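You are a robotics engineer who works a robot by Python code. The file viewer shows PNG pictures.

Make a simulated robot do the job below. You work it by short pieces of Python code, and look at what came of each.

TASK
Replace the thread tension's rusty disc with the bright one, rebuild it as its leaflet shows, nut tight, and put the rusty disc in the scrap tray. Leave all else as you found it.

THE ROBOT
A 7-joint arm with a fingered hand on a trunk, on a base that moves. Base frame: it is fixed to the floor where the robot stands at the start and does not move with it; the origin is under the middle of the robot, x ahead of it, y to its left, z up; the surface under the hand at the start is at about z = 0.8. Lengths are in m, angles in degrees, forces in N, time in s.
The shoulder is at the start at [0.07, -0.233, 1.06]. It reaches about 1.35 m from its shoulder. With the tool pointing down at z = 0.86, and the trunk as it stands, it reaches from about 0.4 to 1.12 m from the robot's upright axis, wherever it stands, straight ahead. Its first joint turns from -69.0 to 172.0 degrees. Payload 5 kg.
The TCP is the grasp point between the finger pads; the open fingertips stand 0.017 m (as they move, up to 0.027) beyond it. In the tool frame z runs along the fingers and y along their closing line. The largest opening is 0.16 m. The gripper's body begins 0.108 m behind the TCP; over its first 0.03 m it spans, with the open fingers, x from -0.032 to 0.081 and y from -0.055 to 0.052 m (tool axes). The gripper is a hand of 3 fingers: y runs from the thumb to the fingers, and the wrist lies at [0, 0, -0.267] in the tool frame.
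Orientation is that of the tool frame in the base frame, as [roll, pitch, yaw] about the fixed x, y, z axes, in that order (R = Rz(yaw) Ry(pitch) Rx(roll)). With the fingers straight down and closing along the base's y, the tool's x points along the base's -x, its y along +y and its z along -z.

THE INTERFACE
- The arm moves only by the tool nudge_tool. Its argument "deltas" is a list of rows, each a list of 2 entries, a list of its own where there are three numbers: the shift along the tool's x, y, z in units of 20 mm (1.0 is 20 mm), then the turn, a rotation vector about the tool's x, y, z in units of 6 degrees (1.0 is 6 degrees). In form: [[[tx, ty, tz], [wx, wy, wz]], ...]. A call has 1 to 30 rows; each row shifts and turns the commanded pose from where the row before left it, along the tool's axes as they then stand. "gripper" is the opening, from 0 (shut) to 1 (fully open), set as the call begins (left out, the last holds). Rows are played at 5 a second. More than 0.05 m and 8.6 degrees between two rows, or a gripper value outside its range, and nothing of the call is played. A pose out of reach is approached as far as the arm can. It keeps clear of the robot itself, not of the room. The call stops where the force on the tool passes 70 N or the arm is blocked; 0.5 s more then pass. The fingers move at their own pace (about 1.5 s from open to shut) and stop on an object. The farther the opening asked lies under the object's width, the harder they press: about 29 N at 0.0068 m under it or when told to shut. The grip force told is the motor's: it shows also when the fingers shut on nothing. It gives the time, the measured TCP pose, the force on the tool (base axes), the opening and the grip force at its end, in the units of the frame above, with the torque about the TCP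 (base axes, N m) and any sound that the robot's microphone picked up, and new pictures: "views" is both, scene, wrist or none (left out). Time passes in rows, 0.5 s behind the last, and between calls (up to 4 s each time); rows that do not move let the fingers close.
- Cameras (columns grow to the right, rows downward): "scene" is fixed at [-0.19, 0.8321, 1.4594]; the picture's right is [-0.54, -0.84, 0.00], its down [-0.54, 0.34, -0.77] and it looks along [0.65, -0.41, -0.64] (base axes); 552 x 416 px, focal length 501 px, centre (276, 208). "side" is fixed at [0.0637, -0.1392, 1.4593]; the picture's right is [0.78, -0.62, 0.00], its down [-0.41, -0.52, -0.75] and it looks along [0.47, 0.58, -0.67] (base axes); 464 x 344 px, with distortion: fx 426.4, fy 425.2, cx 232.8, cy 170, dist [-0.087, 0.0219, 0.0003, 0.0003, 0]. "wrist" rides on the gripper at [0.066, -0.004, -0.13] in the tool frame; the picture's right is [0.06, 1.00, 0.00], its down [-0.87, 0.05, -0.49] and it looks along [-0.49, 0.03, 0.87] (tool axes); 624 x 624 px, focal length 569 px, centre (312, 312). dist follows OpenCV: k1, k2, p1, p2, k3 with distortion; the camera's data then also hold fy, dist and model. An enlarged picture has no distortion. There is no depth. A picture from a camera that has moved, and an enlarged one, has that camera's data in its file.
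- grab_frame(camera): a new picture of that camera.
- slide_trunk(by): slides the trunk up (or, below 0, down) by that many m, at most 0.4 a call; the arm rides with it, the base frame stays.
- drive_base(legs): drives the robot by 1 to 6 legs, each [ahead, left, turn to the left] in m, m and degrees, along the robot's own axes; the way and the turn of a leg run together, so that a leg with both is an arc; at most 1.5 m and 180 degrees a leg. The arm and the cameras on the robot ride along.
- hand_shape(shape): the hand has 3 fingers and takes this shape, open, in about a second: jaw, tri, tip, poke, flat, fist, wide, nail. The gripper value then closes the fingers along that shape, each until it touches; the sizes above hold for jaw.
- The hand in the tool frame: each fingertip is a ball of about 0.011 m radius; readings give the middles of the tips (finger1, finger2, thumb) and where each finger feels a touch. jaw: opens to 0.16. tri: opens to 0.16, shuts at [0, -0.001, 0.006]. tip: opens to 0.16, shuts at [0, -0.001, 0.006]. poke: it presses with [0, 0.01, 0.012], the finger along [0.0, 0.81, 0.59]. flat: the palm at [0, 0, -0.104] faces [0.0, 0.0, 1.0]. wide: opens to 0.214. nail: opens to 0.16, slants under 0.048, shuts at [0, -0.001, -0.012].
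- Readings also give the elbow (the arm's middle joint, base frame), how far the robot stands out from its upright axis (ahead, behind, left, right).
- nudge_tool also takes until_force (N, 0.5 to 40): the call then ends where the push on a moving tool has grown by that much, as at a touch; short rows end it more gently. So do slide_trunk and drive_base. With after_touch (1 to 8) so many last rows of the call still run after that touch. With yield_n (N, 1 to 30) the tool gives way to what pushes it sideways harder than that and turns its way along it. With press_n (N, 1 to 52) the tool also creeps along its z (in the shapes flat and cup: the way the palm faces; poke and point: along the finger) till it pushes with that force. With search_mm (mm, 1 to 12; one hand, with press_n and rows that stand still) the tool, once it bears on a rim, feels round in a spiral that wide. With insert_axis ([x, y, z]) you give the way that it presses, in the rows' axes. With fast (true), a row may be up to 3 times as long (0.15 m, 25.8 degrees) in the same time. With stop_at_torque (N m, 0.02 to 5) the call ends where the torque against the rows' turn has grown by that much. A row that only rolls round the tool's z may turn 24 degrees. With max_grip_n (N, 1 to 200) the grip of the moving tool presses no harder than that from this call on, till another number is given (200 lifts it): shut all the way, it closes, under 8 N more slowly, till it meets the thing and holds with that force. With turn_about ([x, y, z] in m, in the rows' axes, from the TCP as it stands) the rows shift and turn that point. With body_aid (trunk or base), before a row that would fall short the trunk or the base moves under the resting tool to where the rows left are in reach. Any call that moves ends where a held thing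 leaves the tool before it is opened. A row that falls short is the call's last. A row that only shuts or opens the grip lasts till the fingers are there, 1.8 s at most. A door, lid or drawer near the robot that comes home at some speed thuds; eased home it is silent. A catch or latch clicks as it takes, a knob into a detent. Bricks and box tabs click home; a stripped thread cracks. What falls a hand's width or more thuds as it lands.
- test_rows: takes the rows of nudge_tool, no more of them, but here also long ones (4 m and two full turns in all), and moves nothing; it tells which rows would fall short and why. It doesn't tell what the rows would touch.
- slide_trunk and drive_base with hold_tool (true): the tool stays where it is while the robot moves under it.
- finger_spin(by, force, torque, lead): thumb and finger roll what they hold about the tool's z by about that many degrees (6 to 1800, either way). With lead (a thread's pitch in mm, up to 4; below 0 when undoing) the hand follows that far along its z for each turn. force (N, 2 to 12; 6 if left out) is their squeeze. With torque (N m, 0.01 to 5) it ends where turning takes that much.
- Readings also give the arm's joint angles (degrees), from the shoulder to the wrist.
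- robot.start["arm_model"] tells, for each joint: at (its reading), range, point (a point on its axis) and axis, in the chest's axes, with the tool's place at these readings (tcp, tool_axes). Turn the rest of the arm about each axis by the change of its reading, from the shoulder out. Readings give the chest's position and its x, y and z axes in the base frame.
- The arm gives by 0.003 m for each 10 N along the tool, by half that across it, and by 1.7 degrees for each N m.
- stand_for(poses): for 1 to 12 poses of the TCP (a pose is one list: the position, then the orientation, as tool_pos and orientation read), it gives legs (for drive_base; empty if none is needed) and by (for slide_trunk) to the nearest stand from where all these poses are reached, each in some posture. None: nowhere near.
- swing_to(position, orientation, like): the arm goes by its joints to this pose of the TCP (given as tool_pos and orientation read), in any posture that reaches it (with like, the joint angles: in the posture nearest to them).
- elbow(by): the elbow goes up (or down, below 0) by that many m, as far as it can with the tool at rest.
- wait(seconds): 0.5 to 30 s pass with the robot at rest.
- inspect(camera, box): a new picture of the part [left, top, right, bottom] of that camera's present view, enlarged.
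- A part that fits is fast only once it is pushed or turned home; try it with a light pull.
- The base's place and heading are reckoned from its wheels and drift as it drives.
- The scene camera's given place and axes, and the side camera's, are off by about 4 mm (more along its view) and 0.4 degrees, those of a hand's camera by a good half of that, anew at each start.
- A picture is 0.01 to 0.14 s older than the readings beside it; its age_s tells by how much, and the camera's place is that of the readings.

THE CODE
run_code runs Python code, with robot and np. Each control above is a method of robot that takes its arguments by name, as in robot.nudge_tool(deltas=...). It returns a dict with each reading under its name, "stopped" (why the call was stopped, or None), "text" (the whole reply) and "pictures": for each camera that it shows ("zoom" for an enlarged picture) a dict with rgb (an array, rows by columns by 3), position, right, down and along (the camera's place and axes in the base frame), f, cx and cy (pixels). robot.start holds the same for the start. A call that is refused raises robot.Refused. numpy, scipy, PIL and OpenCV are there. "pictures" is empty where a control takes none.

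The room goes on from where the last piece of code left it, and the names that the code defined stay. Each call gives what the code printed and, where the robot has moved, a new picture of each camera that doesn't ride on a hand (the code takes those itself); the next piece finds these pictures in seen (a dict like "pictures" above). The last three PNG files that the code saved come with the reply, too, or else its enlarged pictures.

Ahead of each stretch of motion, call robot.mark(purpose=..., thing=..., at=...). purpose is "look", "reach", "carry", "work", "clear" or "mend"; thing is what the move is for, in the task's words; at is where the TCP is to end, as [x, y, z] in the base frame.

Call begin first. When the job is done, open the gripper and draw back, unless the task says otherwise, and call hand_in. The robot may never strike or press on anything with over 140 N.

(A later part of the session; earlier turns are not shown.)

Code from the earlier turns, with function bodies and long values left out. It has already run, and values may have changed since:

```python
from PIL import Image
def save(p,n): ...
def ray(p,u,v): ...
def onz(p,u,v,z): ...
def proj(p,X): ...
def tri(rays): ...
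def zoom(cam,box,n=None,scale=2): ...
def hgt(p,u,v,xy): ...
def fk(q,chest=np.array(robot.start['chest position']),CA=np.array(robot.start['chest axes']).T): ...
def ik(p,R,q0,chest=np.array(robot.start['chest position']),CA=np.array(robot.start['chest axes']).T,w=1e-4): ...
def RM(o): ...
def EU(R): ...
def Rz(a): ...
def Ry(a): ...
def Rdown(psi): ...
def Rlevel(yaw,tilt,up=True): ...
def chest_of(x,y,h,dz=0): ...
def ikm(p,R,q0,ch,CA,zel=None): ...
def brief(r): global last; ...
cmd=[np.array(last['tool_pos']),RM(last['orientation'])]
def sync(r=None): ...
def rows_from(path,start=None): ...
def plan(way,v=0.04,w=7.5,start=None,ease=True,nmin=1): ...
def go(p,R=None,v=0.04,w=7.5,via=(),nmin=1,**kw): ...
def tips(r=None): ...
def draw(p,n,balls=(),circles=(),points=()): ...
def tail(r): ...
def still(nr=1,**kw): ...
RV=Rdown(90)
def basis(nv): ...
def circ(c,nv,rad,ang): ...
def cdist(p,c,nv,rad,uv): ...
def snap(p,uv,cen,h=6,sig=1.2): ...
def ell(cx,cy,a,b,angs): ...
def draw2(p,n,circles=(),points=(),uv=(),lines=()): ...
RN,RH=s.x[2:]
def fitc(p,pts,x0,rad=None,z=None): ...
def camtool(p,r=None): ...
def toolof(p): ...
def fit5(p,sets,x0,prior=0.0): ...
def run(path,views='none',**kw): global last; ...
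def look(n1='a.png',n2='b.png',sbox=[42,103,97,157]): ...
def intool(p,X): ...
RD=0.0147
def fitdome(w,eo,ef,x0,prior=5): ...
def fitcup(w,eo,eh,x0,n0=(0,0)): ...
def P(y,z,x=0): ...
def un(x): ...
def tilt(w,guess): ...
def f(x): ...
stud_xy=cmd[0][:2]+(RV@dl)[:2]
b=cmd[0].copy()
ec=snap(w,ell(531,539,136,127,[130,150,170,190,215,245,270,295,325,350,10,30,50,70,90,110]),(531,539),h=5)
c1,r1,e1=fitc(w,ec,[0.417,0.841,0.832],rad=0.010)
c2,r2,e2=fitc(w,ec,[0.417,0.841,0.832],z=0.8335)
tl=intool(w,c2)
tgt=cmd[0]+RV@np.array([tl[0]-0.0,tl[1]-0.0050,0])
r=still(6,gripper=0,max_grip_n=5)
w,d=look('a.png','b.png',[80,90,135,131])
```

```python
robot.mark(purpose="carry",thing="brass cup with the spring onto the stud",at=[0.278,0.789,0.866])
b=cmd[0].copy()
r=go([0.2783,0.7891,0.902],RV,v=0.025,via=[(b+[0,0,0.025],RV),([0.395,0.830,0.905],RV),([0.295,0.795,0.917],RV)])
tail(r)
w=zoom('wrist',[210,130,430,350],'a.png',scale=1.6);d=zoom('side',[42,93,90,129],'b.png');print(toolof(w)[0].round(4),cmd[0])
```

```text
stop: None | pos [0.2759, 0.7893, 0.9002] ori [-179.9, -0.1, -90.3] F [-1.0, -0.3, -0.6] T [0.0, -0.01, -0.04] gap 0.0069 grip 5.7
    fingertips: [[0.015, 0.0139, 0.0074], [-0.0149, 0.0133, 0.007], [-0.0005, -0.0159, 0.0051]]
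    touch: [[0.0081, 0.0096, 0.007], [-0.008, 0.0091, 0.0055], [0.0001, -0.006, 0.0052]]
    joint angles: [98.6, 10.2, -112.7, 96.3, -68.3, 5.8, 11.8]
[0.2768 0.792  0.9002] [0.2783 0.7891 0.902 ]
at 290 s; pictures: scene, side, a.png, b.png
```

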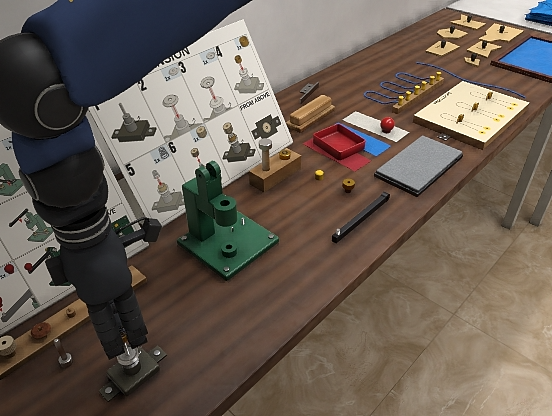

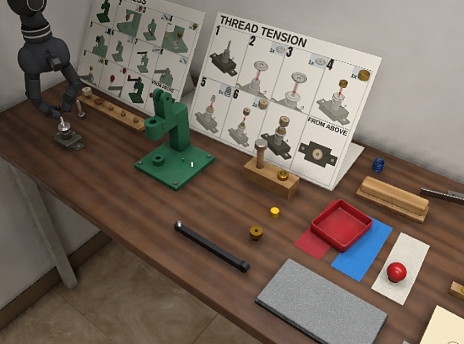

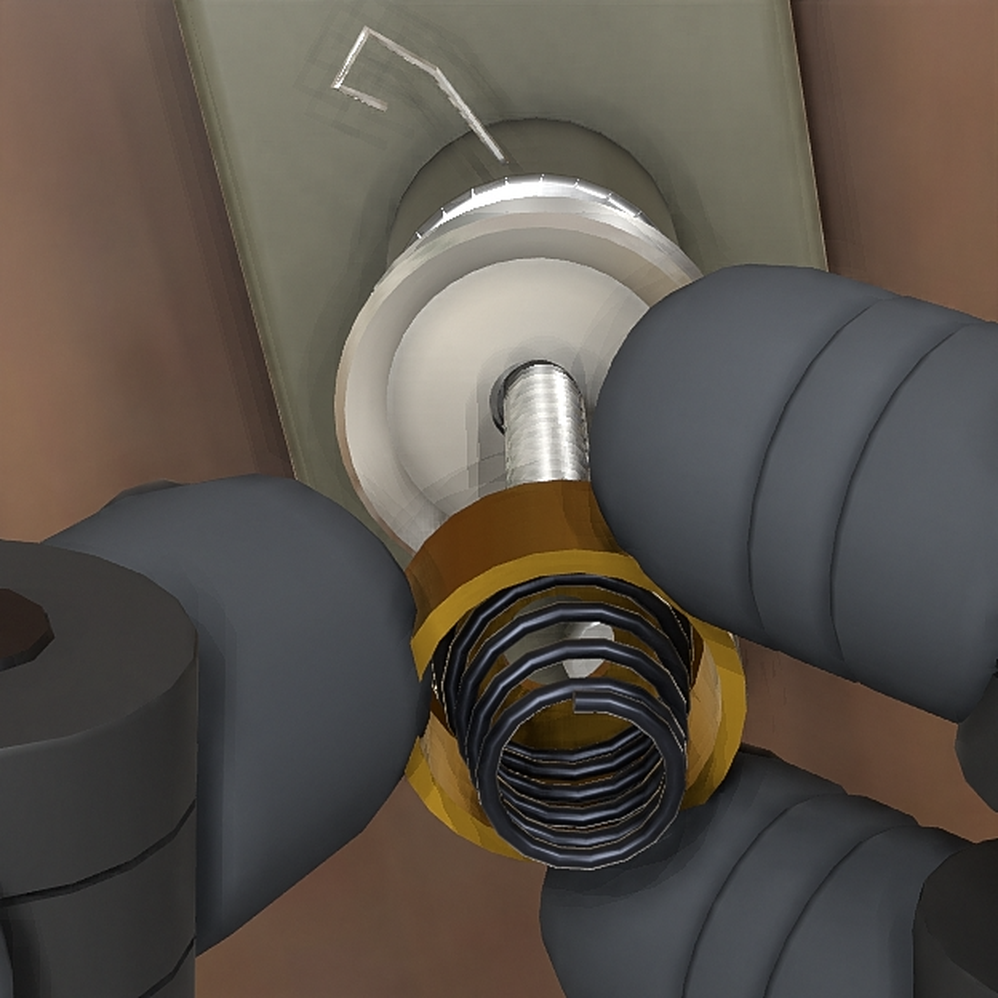

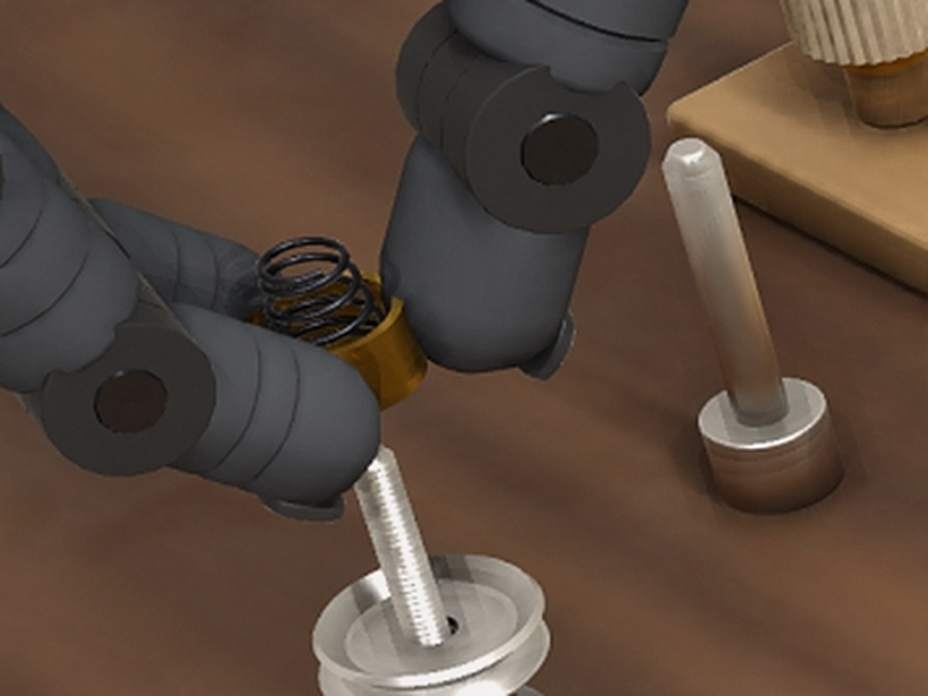

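```python
et=snap(w,[(415,640),(450,597),(500,565),(550,551),(600,552),(735,650),(746,700),(740,750),(712,795),(415,790),(450,832),(500,855)],(573,706),h=5)
eb=snap(w,[(425,545),(460,510),(500,488),(545,479),(580,481)],(555,630),h=5)
eh=np.array([(504,645),(512,620),(530,603),(560,595),(595,603),(613,630),(606,662),(560,680)])
c,nv,e=fit5(w,[(et,0.0101,0),(eb,0.0101,-0.010)],[0.27,0.79,0.898],prior=0.5)
tp,tR=toolof(w);print('cup top',intool(w,c).round(4),(tR.T@nv).round(3),e,'hole',intool(w,c-0.0095*nv).round(4))
eu=snap(w,[(400,540),(360,485),(338,420),(338,370),(355,315),(385,272),(430,238),(490,215),(545,211),(600,218),(650,238),(690,265)],(535,400),h=4)
efl=snap(w,[(420,497),(392,440),(388,380),(405,325),(450,281),(510,260),(570,262),(620,283)],(535,400),h=4)
c2,nv2,e2=fit5(w,[(eu,RD,0),(efl,0.0109,-0.0016)],[0.27,0.79,0.852],prior=100);print('disc',intool(w,c2).round(4),c2.round(4),e2)
draw2(w,'a.png',circles=[(c,nv,0.0101),(c-0.010*nv,nv,0.0101),(c-0.0088*nv,nv,0.0033),(c2,nv2,RD)],lines=[[c2,c2+[0,0,0.027]]],uv=np.r_[et,eb,eu]);
print('predicted stud in tool',(RV.T@np.r_[stud_xy-cmd[0][:2],0]).round(4))
cupc,cupn=c,nv
```

```text
cup top [0.0004 0.0067 0.0015] [-0.014  0.042 -0.999] 0.34049164407554194 hole [0.0005 0.0063 0.011 ]
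disc [0.0009 0.0059 0.0493] [0.271  0.7911 0.8509] 2.9293636302099126
predicted stud in tool [0.     0.0063 0.    ]
at 290 s; pictures: a.png
```

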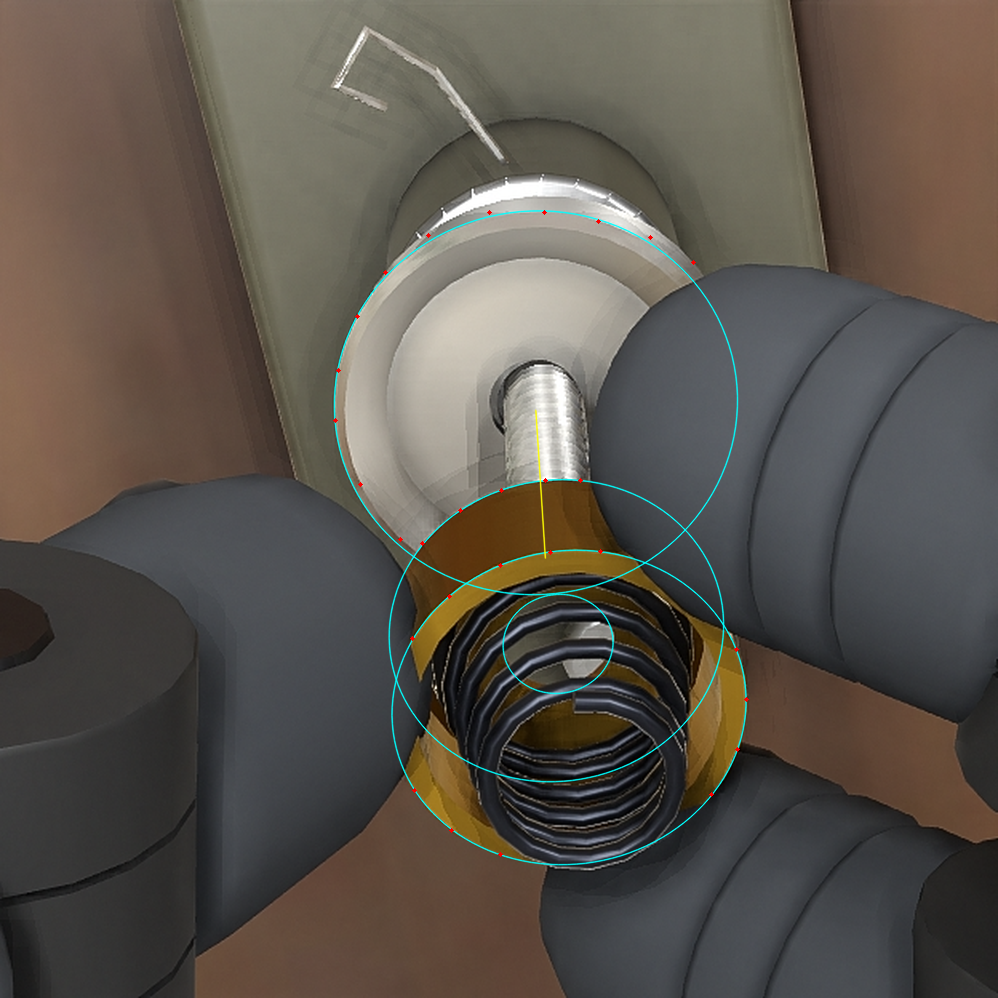

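```python
tgt=cmd[0]+RV@np.array([-0.0002,0.0001,0]);tgt[2]=0.8700
r=go(tgt,RV,v=0.004,until_force=3)
tail(r)
w=zoom('wrist',[210,160,430,380],'a.png',scale=1.6);d=zoom('side',[42,100,90,136],'b.png');print(toolof(w)[0].round(4),cmd[0])
```

```text
stop: stopped in row 9: the force on the tool changed by as much as was asked; the commanded pose now lies on the row's line, as far along as the tool got | pos [0.2765, 0.7898, 0.869] ori [180.0, -0.1, -90.3] F [-0.2, 0.4, 1.3] T [-0.02, 0.04, 0.02] gap 0.0063 grip 4.2
    fingertips: [[0.015, 0.0139, 0.0074], [-0.0151, 0.013, 0.0054], [-0.0005, -0.0159, 0.0051]]
    touch: [[0.0082, 0.0107, 0.0085], [-0.0077, 0.0092, 0.0074], [0.0003, -0.0074, 0.005]]
    joint angles: [97.0, 9.8, -114.2, 95.3, -66.7, 4.7, 11.3]
    stopped in row 9: the force on the tool changed by as much as was asked; the commanded pose now lies on the row's line, as far along as the tool got
[0.2771 0.7896 0.8689] [0.2782 0.7893 0.87  ]
at 292 s; pictures: scene, side, a.png, b.png
```

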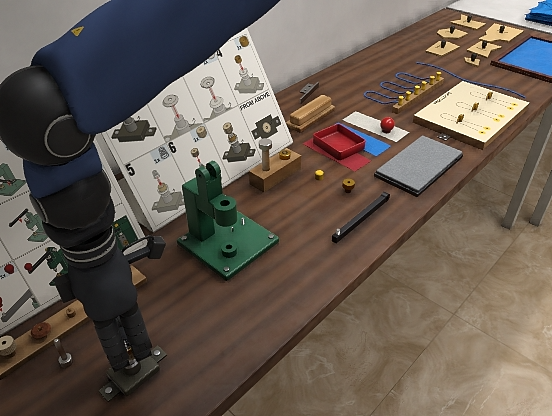

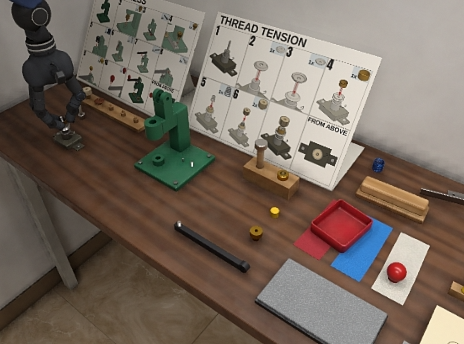

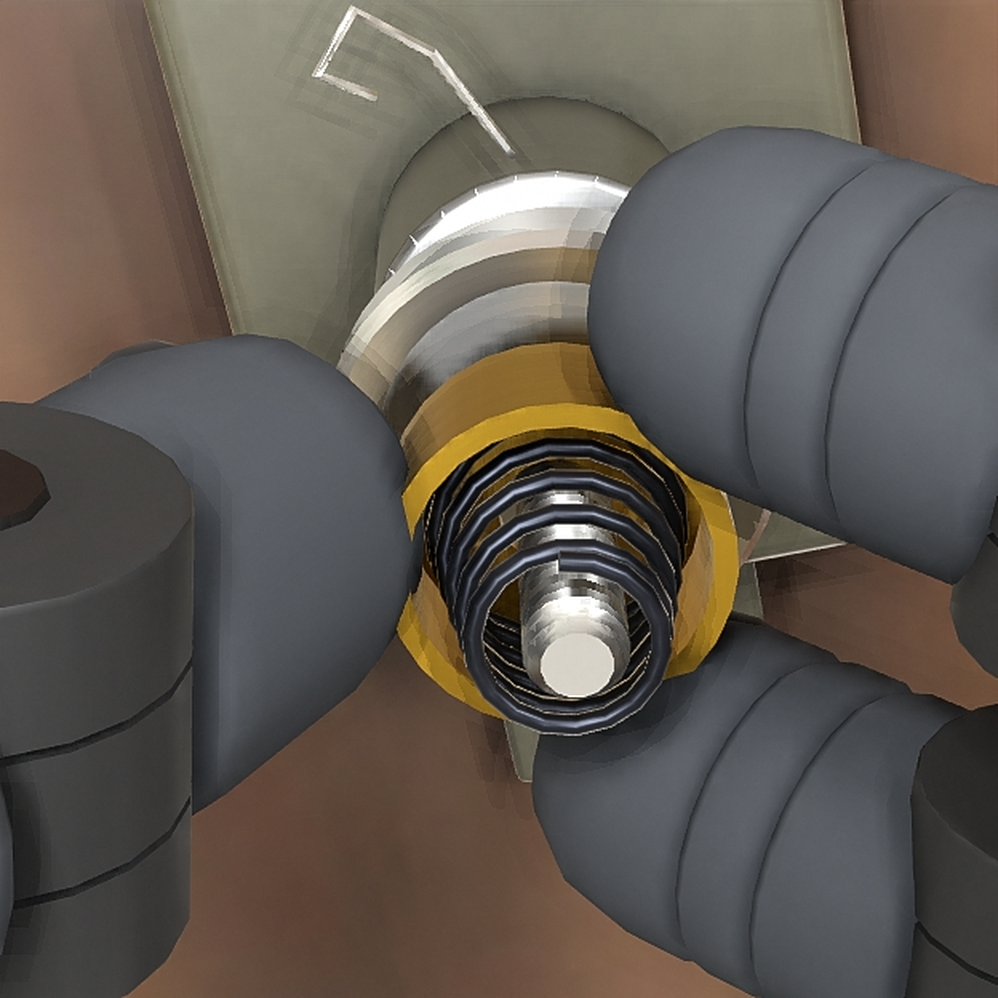

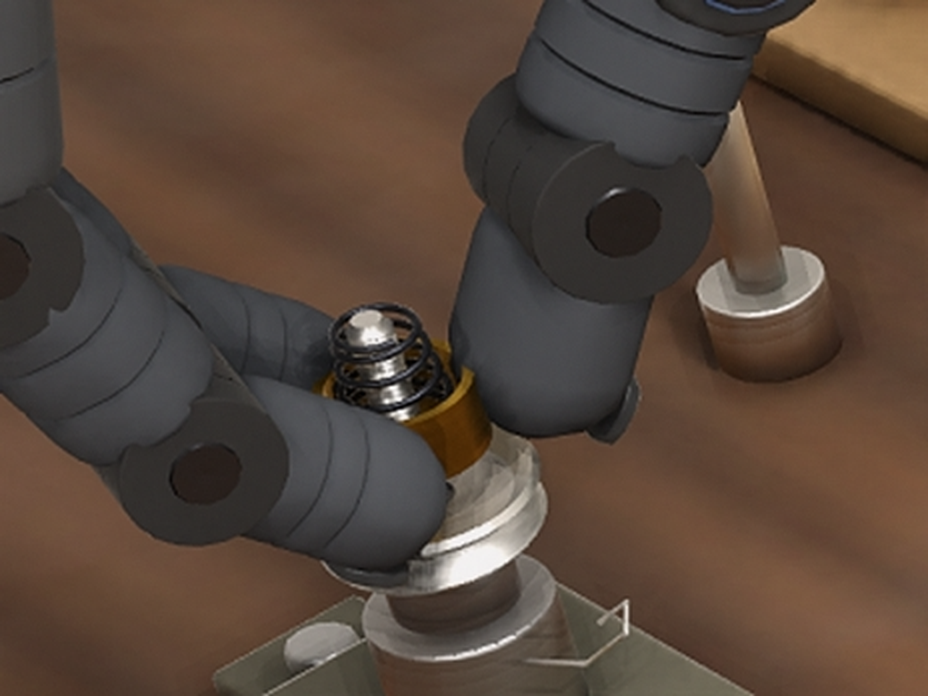

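```python
robot.mark(purpose="clear",thing="brass cup with the spring",at=[0.285,0.797,0.908])
b=cmd[0].copy()
r=run([(b+[0,0,0.0008],RV)],gripper=0.2)
w0=zoom('wrist',[210,160,430,380],'c.png',scale=1.3)
robot.mark(purpose="reach",thing="nut",at=[0.397,0.934,0.840])
r=go([0.396,0.9345,0.872],RV,v=0.032,via=[(b+[0,0,0.030],RV),([0.30,0.815,0.910],RV),([0.38,0.915,0.900],RV)],gripper=0.22)
tail(r)
w=zoom('wrist',[200,110,440,350],'a.png',scale=1.6);d=zoom('side',[45,78,115,130],'b.png');print(toolof(w)[0].round(4),cmd[0])
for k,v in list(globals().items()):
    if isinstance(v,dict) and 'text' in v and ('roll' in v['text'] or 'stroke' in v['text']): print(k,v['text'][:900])
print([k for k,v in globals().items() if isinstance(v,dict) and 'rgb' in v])
import os;print(os.listdir('.'))
```

```text
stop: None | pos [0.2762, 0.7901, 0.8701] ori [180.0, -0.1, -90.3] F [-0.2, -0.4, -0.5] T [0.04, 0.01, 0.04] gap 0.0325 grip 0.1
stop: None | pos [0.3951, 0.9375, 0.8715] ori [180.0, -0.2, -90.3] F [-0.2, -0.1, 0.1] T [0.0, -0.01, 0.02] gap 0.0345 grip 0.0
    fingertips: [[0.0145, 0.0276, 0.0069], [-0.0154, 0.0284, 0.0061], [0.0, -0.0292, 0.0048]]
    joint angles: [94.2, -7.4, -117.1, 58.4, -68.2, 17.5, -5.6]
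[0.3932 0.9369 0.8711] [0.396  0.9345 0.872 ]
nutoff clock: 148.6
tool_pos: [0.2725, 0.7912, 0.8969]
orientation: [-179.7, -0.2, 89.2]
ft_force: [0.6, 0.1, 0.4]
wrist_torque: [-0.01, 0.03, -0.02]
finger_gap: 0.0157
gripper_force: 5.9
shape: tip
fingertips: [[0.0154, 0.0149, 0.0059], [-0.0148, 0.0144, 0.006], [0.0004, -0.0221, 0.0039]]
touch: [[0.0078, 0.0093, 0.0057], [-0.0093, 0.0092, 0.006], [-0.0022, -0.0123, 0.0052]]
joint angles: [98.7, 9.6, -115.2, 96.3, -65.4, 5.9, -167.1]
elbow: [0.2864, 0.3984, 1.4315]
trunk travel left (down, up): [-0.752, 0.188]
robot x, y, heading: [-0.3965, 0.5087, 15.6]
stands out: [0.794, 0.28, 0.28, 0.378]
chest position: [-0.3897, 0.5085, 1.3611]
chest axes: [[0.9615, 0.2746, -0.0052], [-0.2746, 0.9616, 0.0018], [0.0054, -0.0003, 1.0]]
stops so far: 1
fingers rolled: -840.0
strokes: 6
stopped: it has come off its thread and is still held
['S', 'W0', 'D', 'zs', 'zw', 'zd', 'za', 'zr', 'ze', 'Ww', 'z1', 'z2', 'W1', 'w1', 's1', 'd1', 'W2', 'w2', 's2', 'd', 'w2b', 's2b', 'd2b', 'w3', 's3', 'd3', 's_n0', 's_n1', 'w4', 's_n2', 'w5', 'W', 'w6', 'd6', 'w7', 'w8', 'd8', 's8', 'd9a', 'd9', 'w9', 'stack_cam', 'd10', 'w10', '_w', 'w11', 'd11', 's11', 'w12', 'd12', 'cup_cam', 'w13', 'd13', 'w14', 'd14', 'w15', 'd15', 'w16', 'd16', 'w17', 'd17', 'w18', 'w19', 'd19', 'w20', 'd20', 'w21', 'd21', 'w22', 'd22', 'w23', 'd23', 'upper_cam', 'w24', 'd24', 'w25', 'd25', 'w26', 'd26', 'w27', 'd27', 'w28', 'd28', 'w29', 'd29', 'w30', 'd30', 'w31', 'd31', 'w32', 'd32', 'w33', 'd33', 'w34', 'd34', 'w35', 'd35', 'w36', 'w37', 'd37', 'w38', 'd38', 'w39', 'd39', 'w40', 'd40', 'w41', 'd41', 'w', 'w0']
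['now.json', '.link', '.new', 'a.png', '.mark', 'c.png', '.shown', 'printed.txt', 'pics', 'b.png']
at 296 s; pictures: scene, side, c.png, a.png, b.png
```

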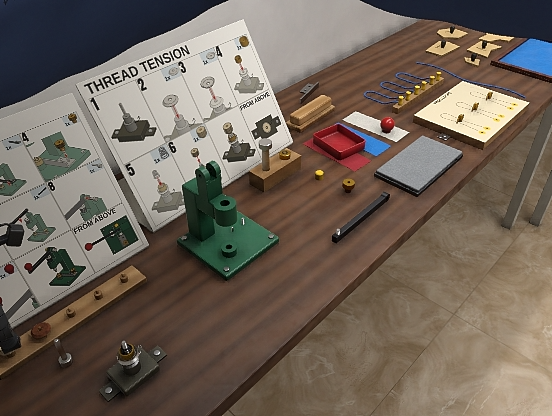

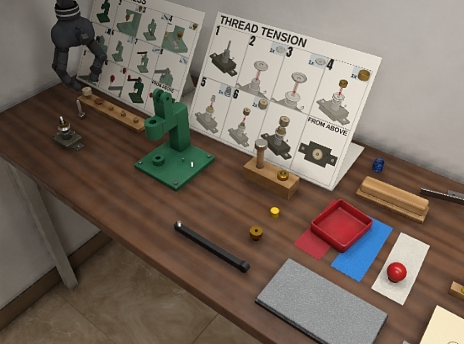

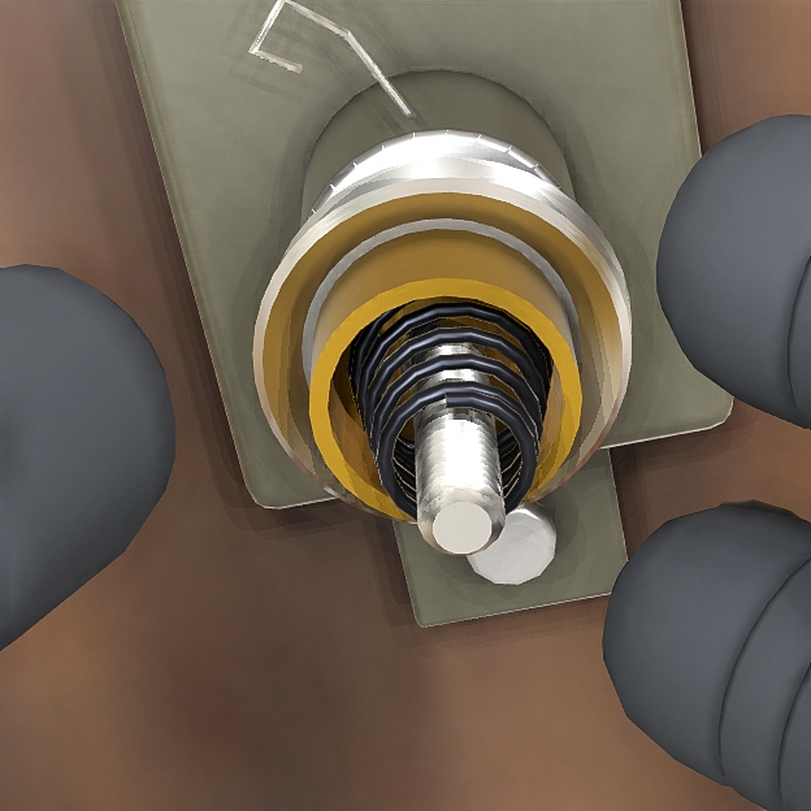

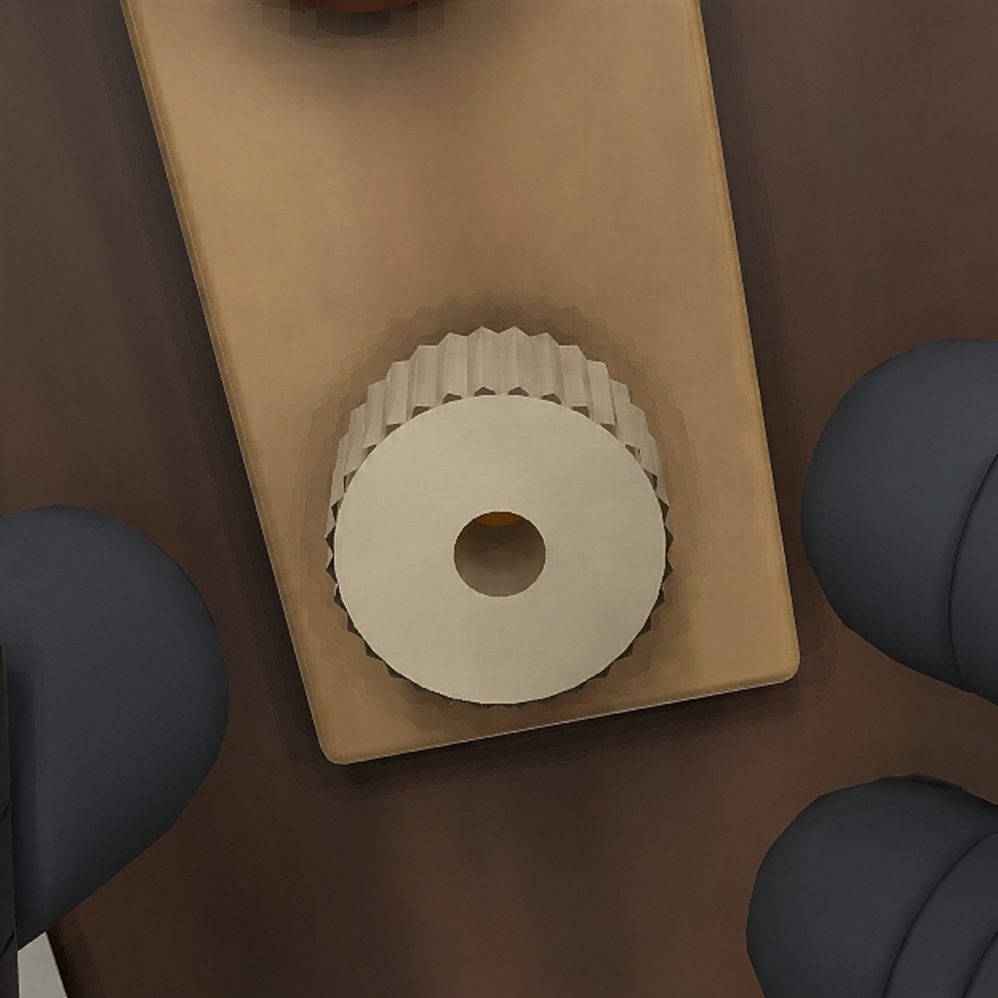

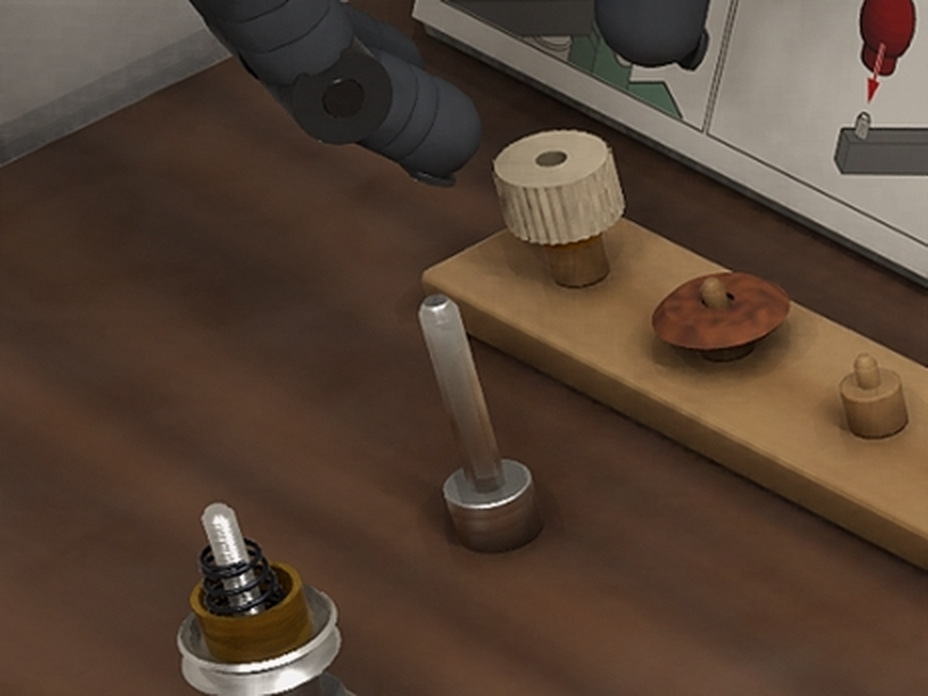

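```python
from PIL import ImageDraw
names=['zd','d1','d2','d2b','d3','d6','d8','d9a','d9']
tiles=[]
def crop_at(p,X,half=0.035,size=330):
    uv=proj(p,np.array(X));px=np.linalg.norm(proj(p,np.array(X)+np.array(p['right'])*half)-uv)
    im=Image.fromarray(np.asarray(p['rgb']).astype(np.uint8)).transform((size,size),Image.EXTENT,(uv[0]-px,uv[1]-px,uv[0]+px,uv[1]+px),Image.BICUBIC);return im
dnow=zoom('side',[45,105,90,139],None)
for n_ in names+['dnow']:
    im=crop_at(globals()[n_],[0.272,0.79,0.865]);ImageDraw.Draw(im).text((5,5),n_,fill=(255,255,0));tiles.append(im)
M=Image.new('RGB',(330*4,330*3))
for i,t in enumerate(tiles): M.paste(t,((i%4)*330,(i//4)*330))
M.save('b.png')
en=snap(w,ell(500,549,166,155,range(0,360,20)),(500,549),h=4);ehn=snap(w,ell(500,553,46,43,range(0,360,30)),(500,553),h=4)
c,nv,e=fit5(w,[(en,RN,0),(ehn,0.0033,0)],[0.39,0.937,0.842],prior=2);tln=intool(w,c);print(c.round(4),nv.round(3),e,tln.round(4))
```

```text
Traceback (most recent call last):
  File "code89", line 9, in <module>
    im=crop_at(globals()[n_],[0.272,0.79,0.865]);ImageDraw.Draw(im).text((5,5),n_,fill=(255,255,0));tiles.append(im)
               ~~~~~~~~~^^^^
KeyError: 'd2'
at 296 s; pictures: 337_zoom.png
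```

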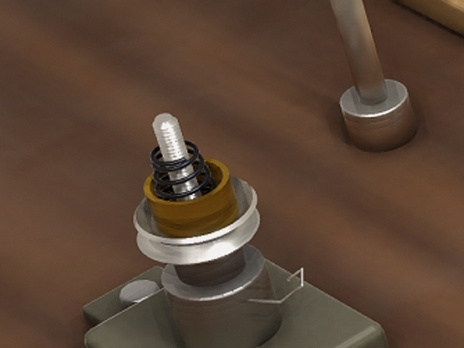

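```python
tiles=[]
for n_ in ['zd','zs','d1','d2b','d3','s_n0','s_n1','s_n2','d6','d8','d9a','dnow']:
    try:
        im=crop_at(globals()[n_],[0.272,0.79,0.865]);ImageDraw.Draw(im).text((5,5),n_,fill=(255,255,0));tiles.append(im)
    except Exception as ex: print(n_,ex)
M=Image.new('RGB',(330*4,330*3))
for i,t in enumerate(tiles): M.paste(t,((i%4)*330,(i//4)*330))
M.save('b.png')
en=snap(w,ell(500,549,166,155,range(0,360,20)),(500,549),h=4);ehn=snap(w,ell(500,553,46,43,range(0,360,30)),(500,553),h=4)
c,nv,e=fit5(w,[(en,RN,0),(ehn,0.0033,0)],[0.39,0.937,0.842],prior=2);tln=intool(w,c);print(c.round(4),nv.round(3),e,tln.round(4))
```

```text
[0.3902 0.9359 0.8421] [0.    0.003 1.   ] 0.21693326438505706 [0.0009 0.003  0.0291]
at 296 s; pictures: b.png
```

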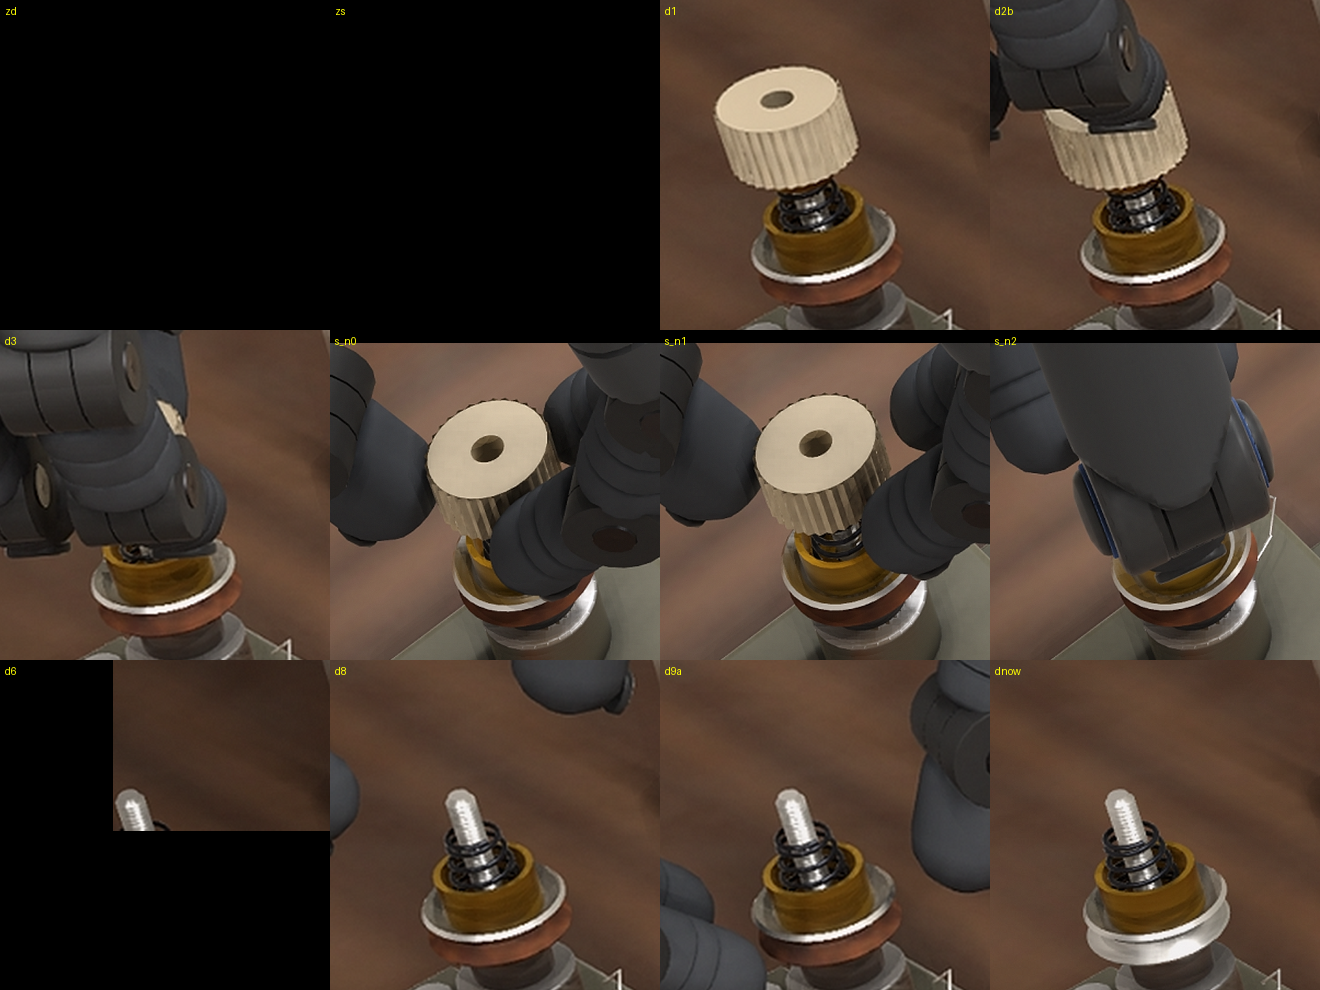

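```python
tgt=cmd[0]+RV@np.array([tln[0]-0.0004,tln[1]-0.0032,0]);tgt[2]=0.8405;print(tgt)
go(tgt,RV,v=0.008,gripper=0.19)
r=still(6,gripper=0,max_grip_n=5)
w,d=look('a.png','b.png',[60,78,115,119])
```

```text
[0.39619846 0.9339746  0.8405    ]
stop: None | pos [0.3949, 0.9355, 0.8408] ori [180.0, -0.2, -90.3] F [-0.8, 1.2, 0.2] T [0.02, 0.01, 0.0] gap 0.0301 grip 0.1
stop: None | pos [0.3948, 0.9351, 0.8405] ori [180.0, -0.1, -90.3] F [-0.4, -0.6, 0.0] T [0.03, -0.02, 0.03] gap 0.0168 grip 3.7
    mean force: [0.26, -0.18, 0.16]
    fingertips: [[0.015, 0.0164, 0.0063], [-0.0149, 0.0167, 0.0055], [0.0, -0.0202, 0.0049]]
    touch: [[0.008, 0.0107, 0.0062], [-0.0093, 0.011, 0.0061], [-0.0013, -0.0114, 0.0055]]
    joint angles: [92.1, -7.6, -117.9, 57.2, -66.9, 16.3, -6.0]
tool [0.3943 0.9354 0.8403] cmd [0.3962 0.934  0.8405]
at 300 s; pictures: scene, side, a.png, b.png
```

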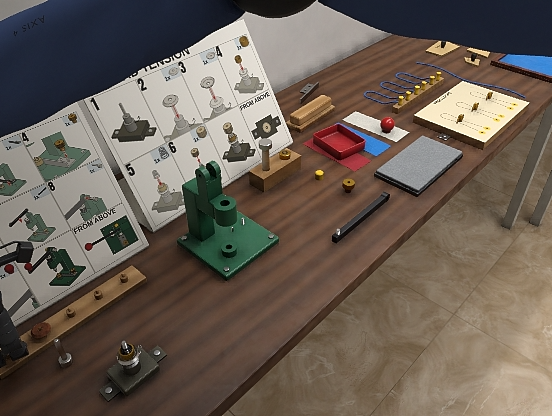

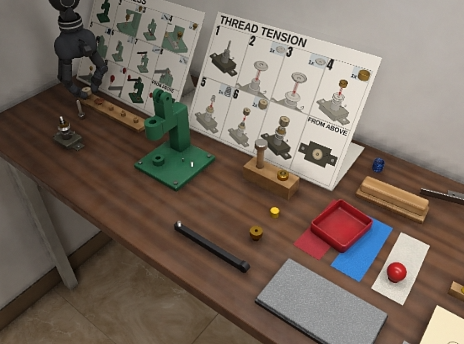

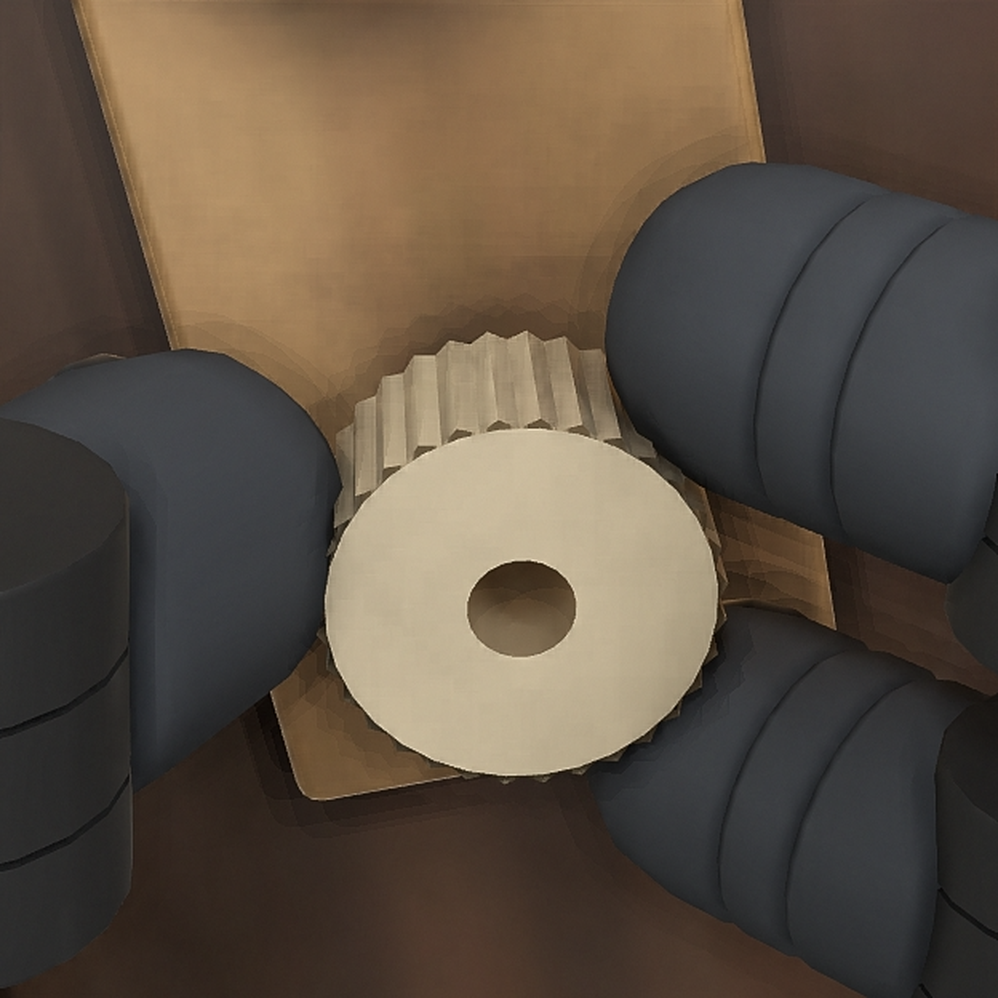

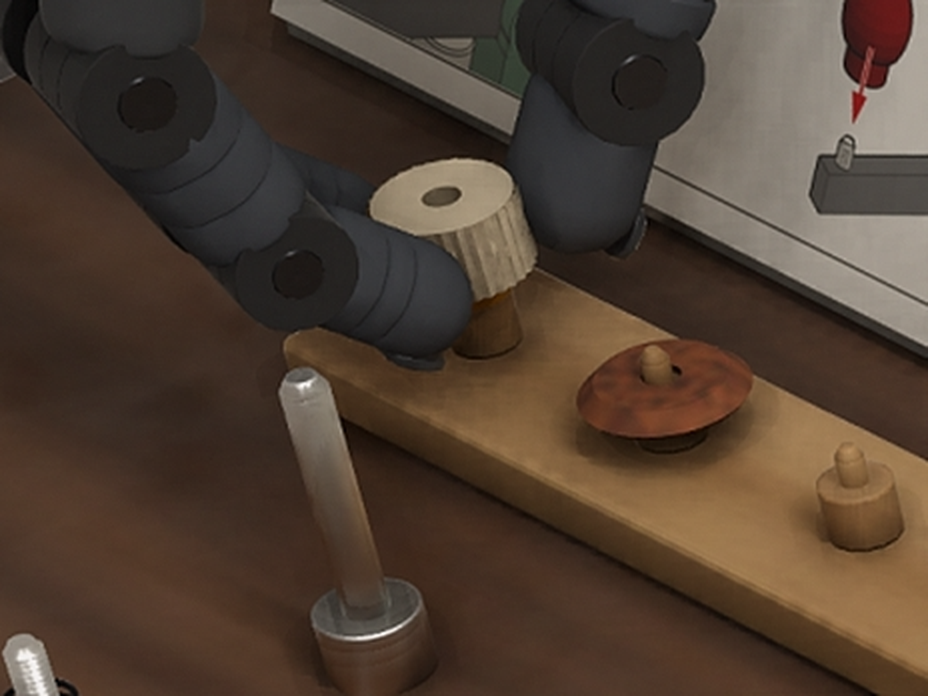

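```python
robot.mark(purpose="carry",thing="nut onto the stud",at=[0.275,0.7895,0.894])
b=cmd[0].copy()
R250=Rdown(250)
r=go([0.2750,0.7895,0.9065],R250,v=0.025,w=7.8,via=[(b+[0,0,0.025],RV),([0.372,0.905,0.905],Rdown(108)),([0.315,0.835,0.922],Rdown(175)),([0.280,0.795,0.920],Rdown(238))])
tail(r);print([l for l in r['text'].split('\n') if 'allow' in l])
w=zoom('wrist',[210,130,430,350],'a.png',scale=1.6);d=zoom('side',[42,93,90,129],'b.png');print(toolof(w)[0].round(4),cmd[0])
```

```text
stop: None | pos [0.2714, 0.7897, 0.9067] ori [-179.8, 0.1, 70.1] F [0.0, 0.5, -1.2] T [-0.01, 0.0, 0.03] gap 0.0161 grip 3.6
    fingertips: [[0.015, 0.015, 0.0062], [-0.0149, 0.0167, 0.0055], [-0.0002, -0.0224, 0.0046]]
    touch: [[0.0076, 0.0095, 0.0054], [-0.0091, 0.0097, 0.0066], [-0.0002, -0.0116, 0.0049]]
    joint angles: [111.1, 3.6, -130.0, 99.2, -49.2, 15.1, -140.7]
["joints allow a turn about the tool's z of: [320.0, -40.0]"]
[0.271  0.7874 0.906 ] [0.275  0.7895 0.9065]
at 305 s; pictures: scene, side, a.png, b.png
```

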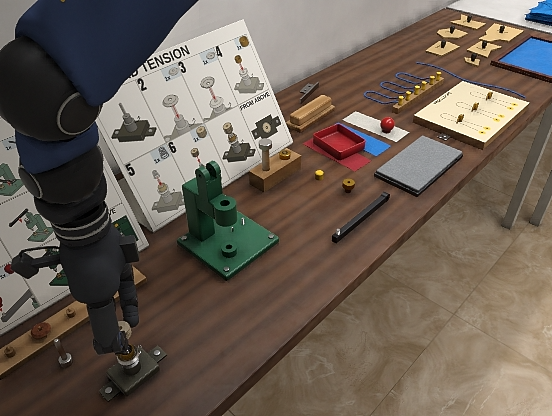

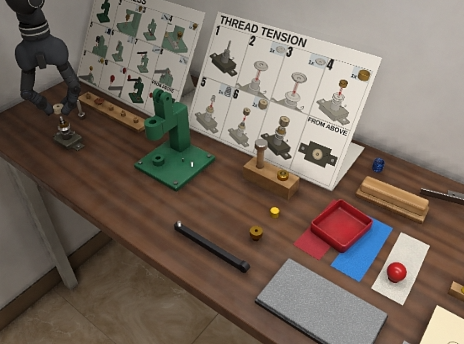

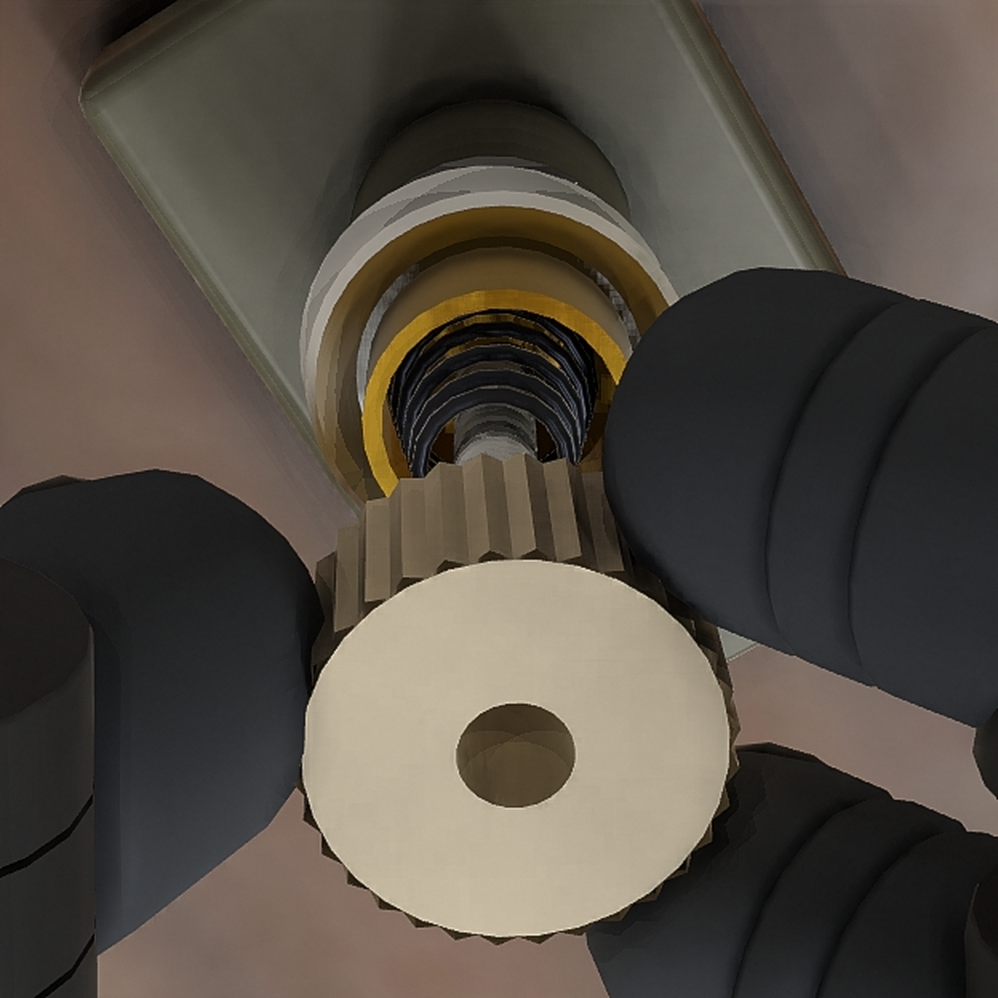

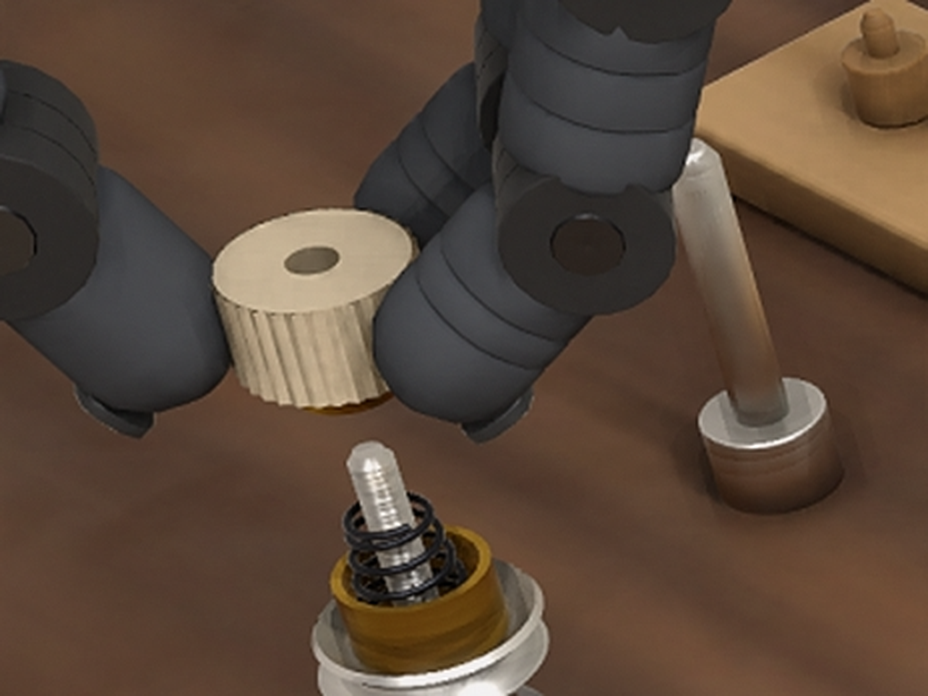

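```python
en=snap(w,ell(516,748,212,188,range(0,360,20)),(516,748),h=5);ehn=snap(w,ell(515,755,59,52,range(0,360,30)),(515,755),h=4)
c,nv,e=fit5(w,[(en,RN,0),(ehn,0.0033,0)],[0.272,0.79,0.908],prior=0.5)
tp,tR=toolof(w);print('nut top',intool(w,c).round(4),(tR.T@nv).round(3),e,'bottom',intool(w,c-0.0195*nv).round(4))
# knurl tips at the head's lower edge
kb=np.array([(338,530),(366,501),(401,478),(442,462),(484,453),(527,453),(568,459)],float)
for hh in (0.014,0.0145,0.015,0.0155): print(hh,cdist(w,c-hh*nv,nv,0.01265,kb).round(1))
ec=snap(w,[(382,490),(366,450),(363,410),(375,365),(405,322),(450,297),(495,289),(545,297),(590,323),(620,360)],(495,420),h=4)
c1,r1,e1=fitc(w,ec,[0.272,0.79,0.860],rad=0.0101);print('cup',intool(w,c1).round(4),c1.round(4),e1)
c1b,r1,e1=fitc(w,ec,[0.272,0.79,0.860],z=tp[2]-(0.9065-0.8595));print('cup z fixed',intool(w,c1b).round(4),r1,e1)
el=snap(w,[(330,470),(312,410),(315,350),(340,295),(385,245),(440,215),(495,205),(550,212),(600,236),(645,280)],(490,385),h=4)
c2,r2,e2=fitc(w,el,[0.272,0.79,0.852],z=tp[2]-(0.9065-0.8521));print('lip',intool(w,c2).round(4),r2,e2)
draw2(w,'a.png',circles=[(c,nv,RN),(c-0.015*nv,nv,0.01265),(c1b,[0,0,1],r1),(c2,[0,0,1],r2)],lines=[[c1b,c1b+[0,0,0.0185]]],uv=np.r_[en,ec,el,kb]);
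nc,nn=c,nv
print('stud predicted',(R250.T@np.r_[stud_xy-cmd[0][:2],0]).round(4))
# side: lateral offset of the nut's top centre and of its head's lower edge from the stud's line
tipuv=np.array([370,451.]);u=(lambda v:v/np.linalg.norm(v))(proj(d,c1b+[0,0,0.045])-proj(d,c1b));sc=np.linalg.norm(proj(d,c1b+np.array(d['right'])*0.001)-proj(d,c1b))
print('side lateral mm',np.cross(u,np.array([312,260.])-tipuv)/sc)
```

```text
nut top [-0.0007  0.0036 -0.0021] [-0.013  0.028 -1.   ] 0.3363858228642064 bottom [-0.0004  0.0031  0.0174]
0.014 [1.1 0.6 1.1 2.1 1.9 2.6 1.7]
0.0145 [3.1 3.1 4.  5.3 5.1 5.8 4.7]
0.015 [5.  5.6 6.8 8.4 8.3 9.  7.6]
0.0155 [ 6.9  8.   9.7 11.5 11.5 12.1 10.5]
cup [0.0003 0.0034 0.0474] [0.274  0.7864 0.8586] 0.5336797746320411
cup z fixed [0.0005 0.0034 0.047 ] 0.010074524452728323 0.5336797751382876
lip [0.0004 0.0035 0.0544] 0.01401713557730185 1.5801745747788885
stud predicted [-0.0014 -0.0027  0.    ]
side lateral mm 0.41929459908704153
at 305 s; pictures: a.png
```

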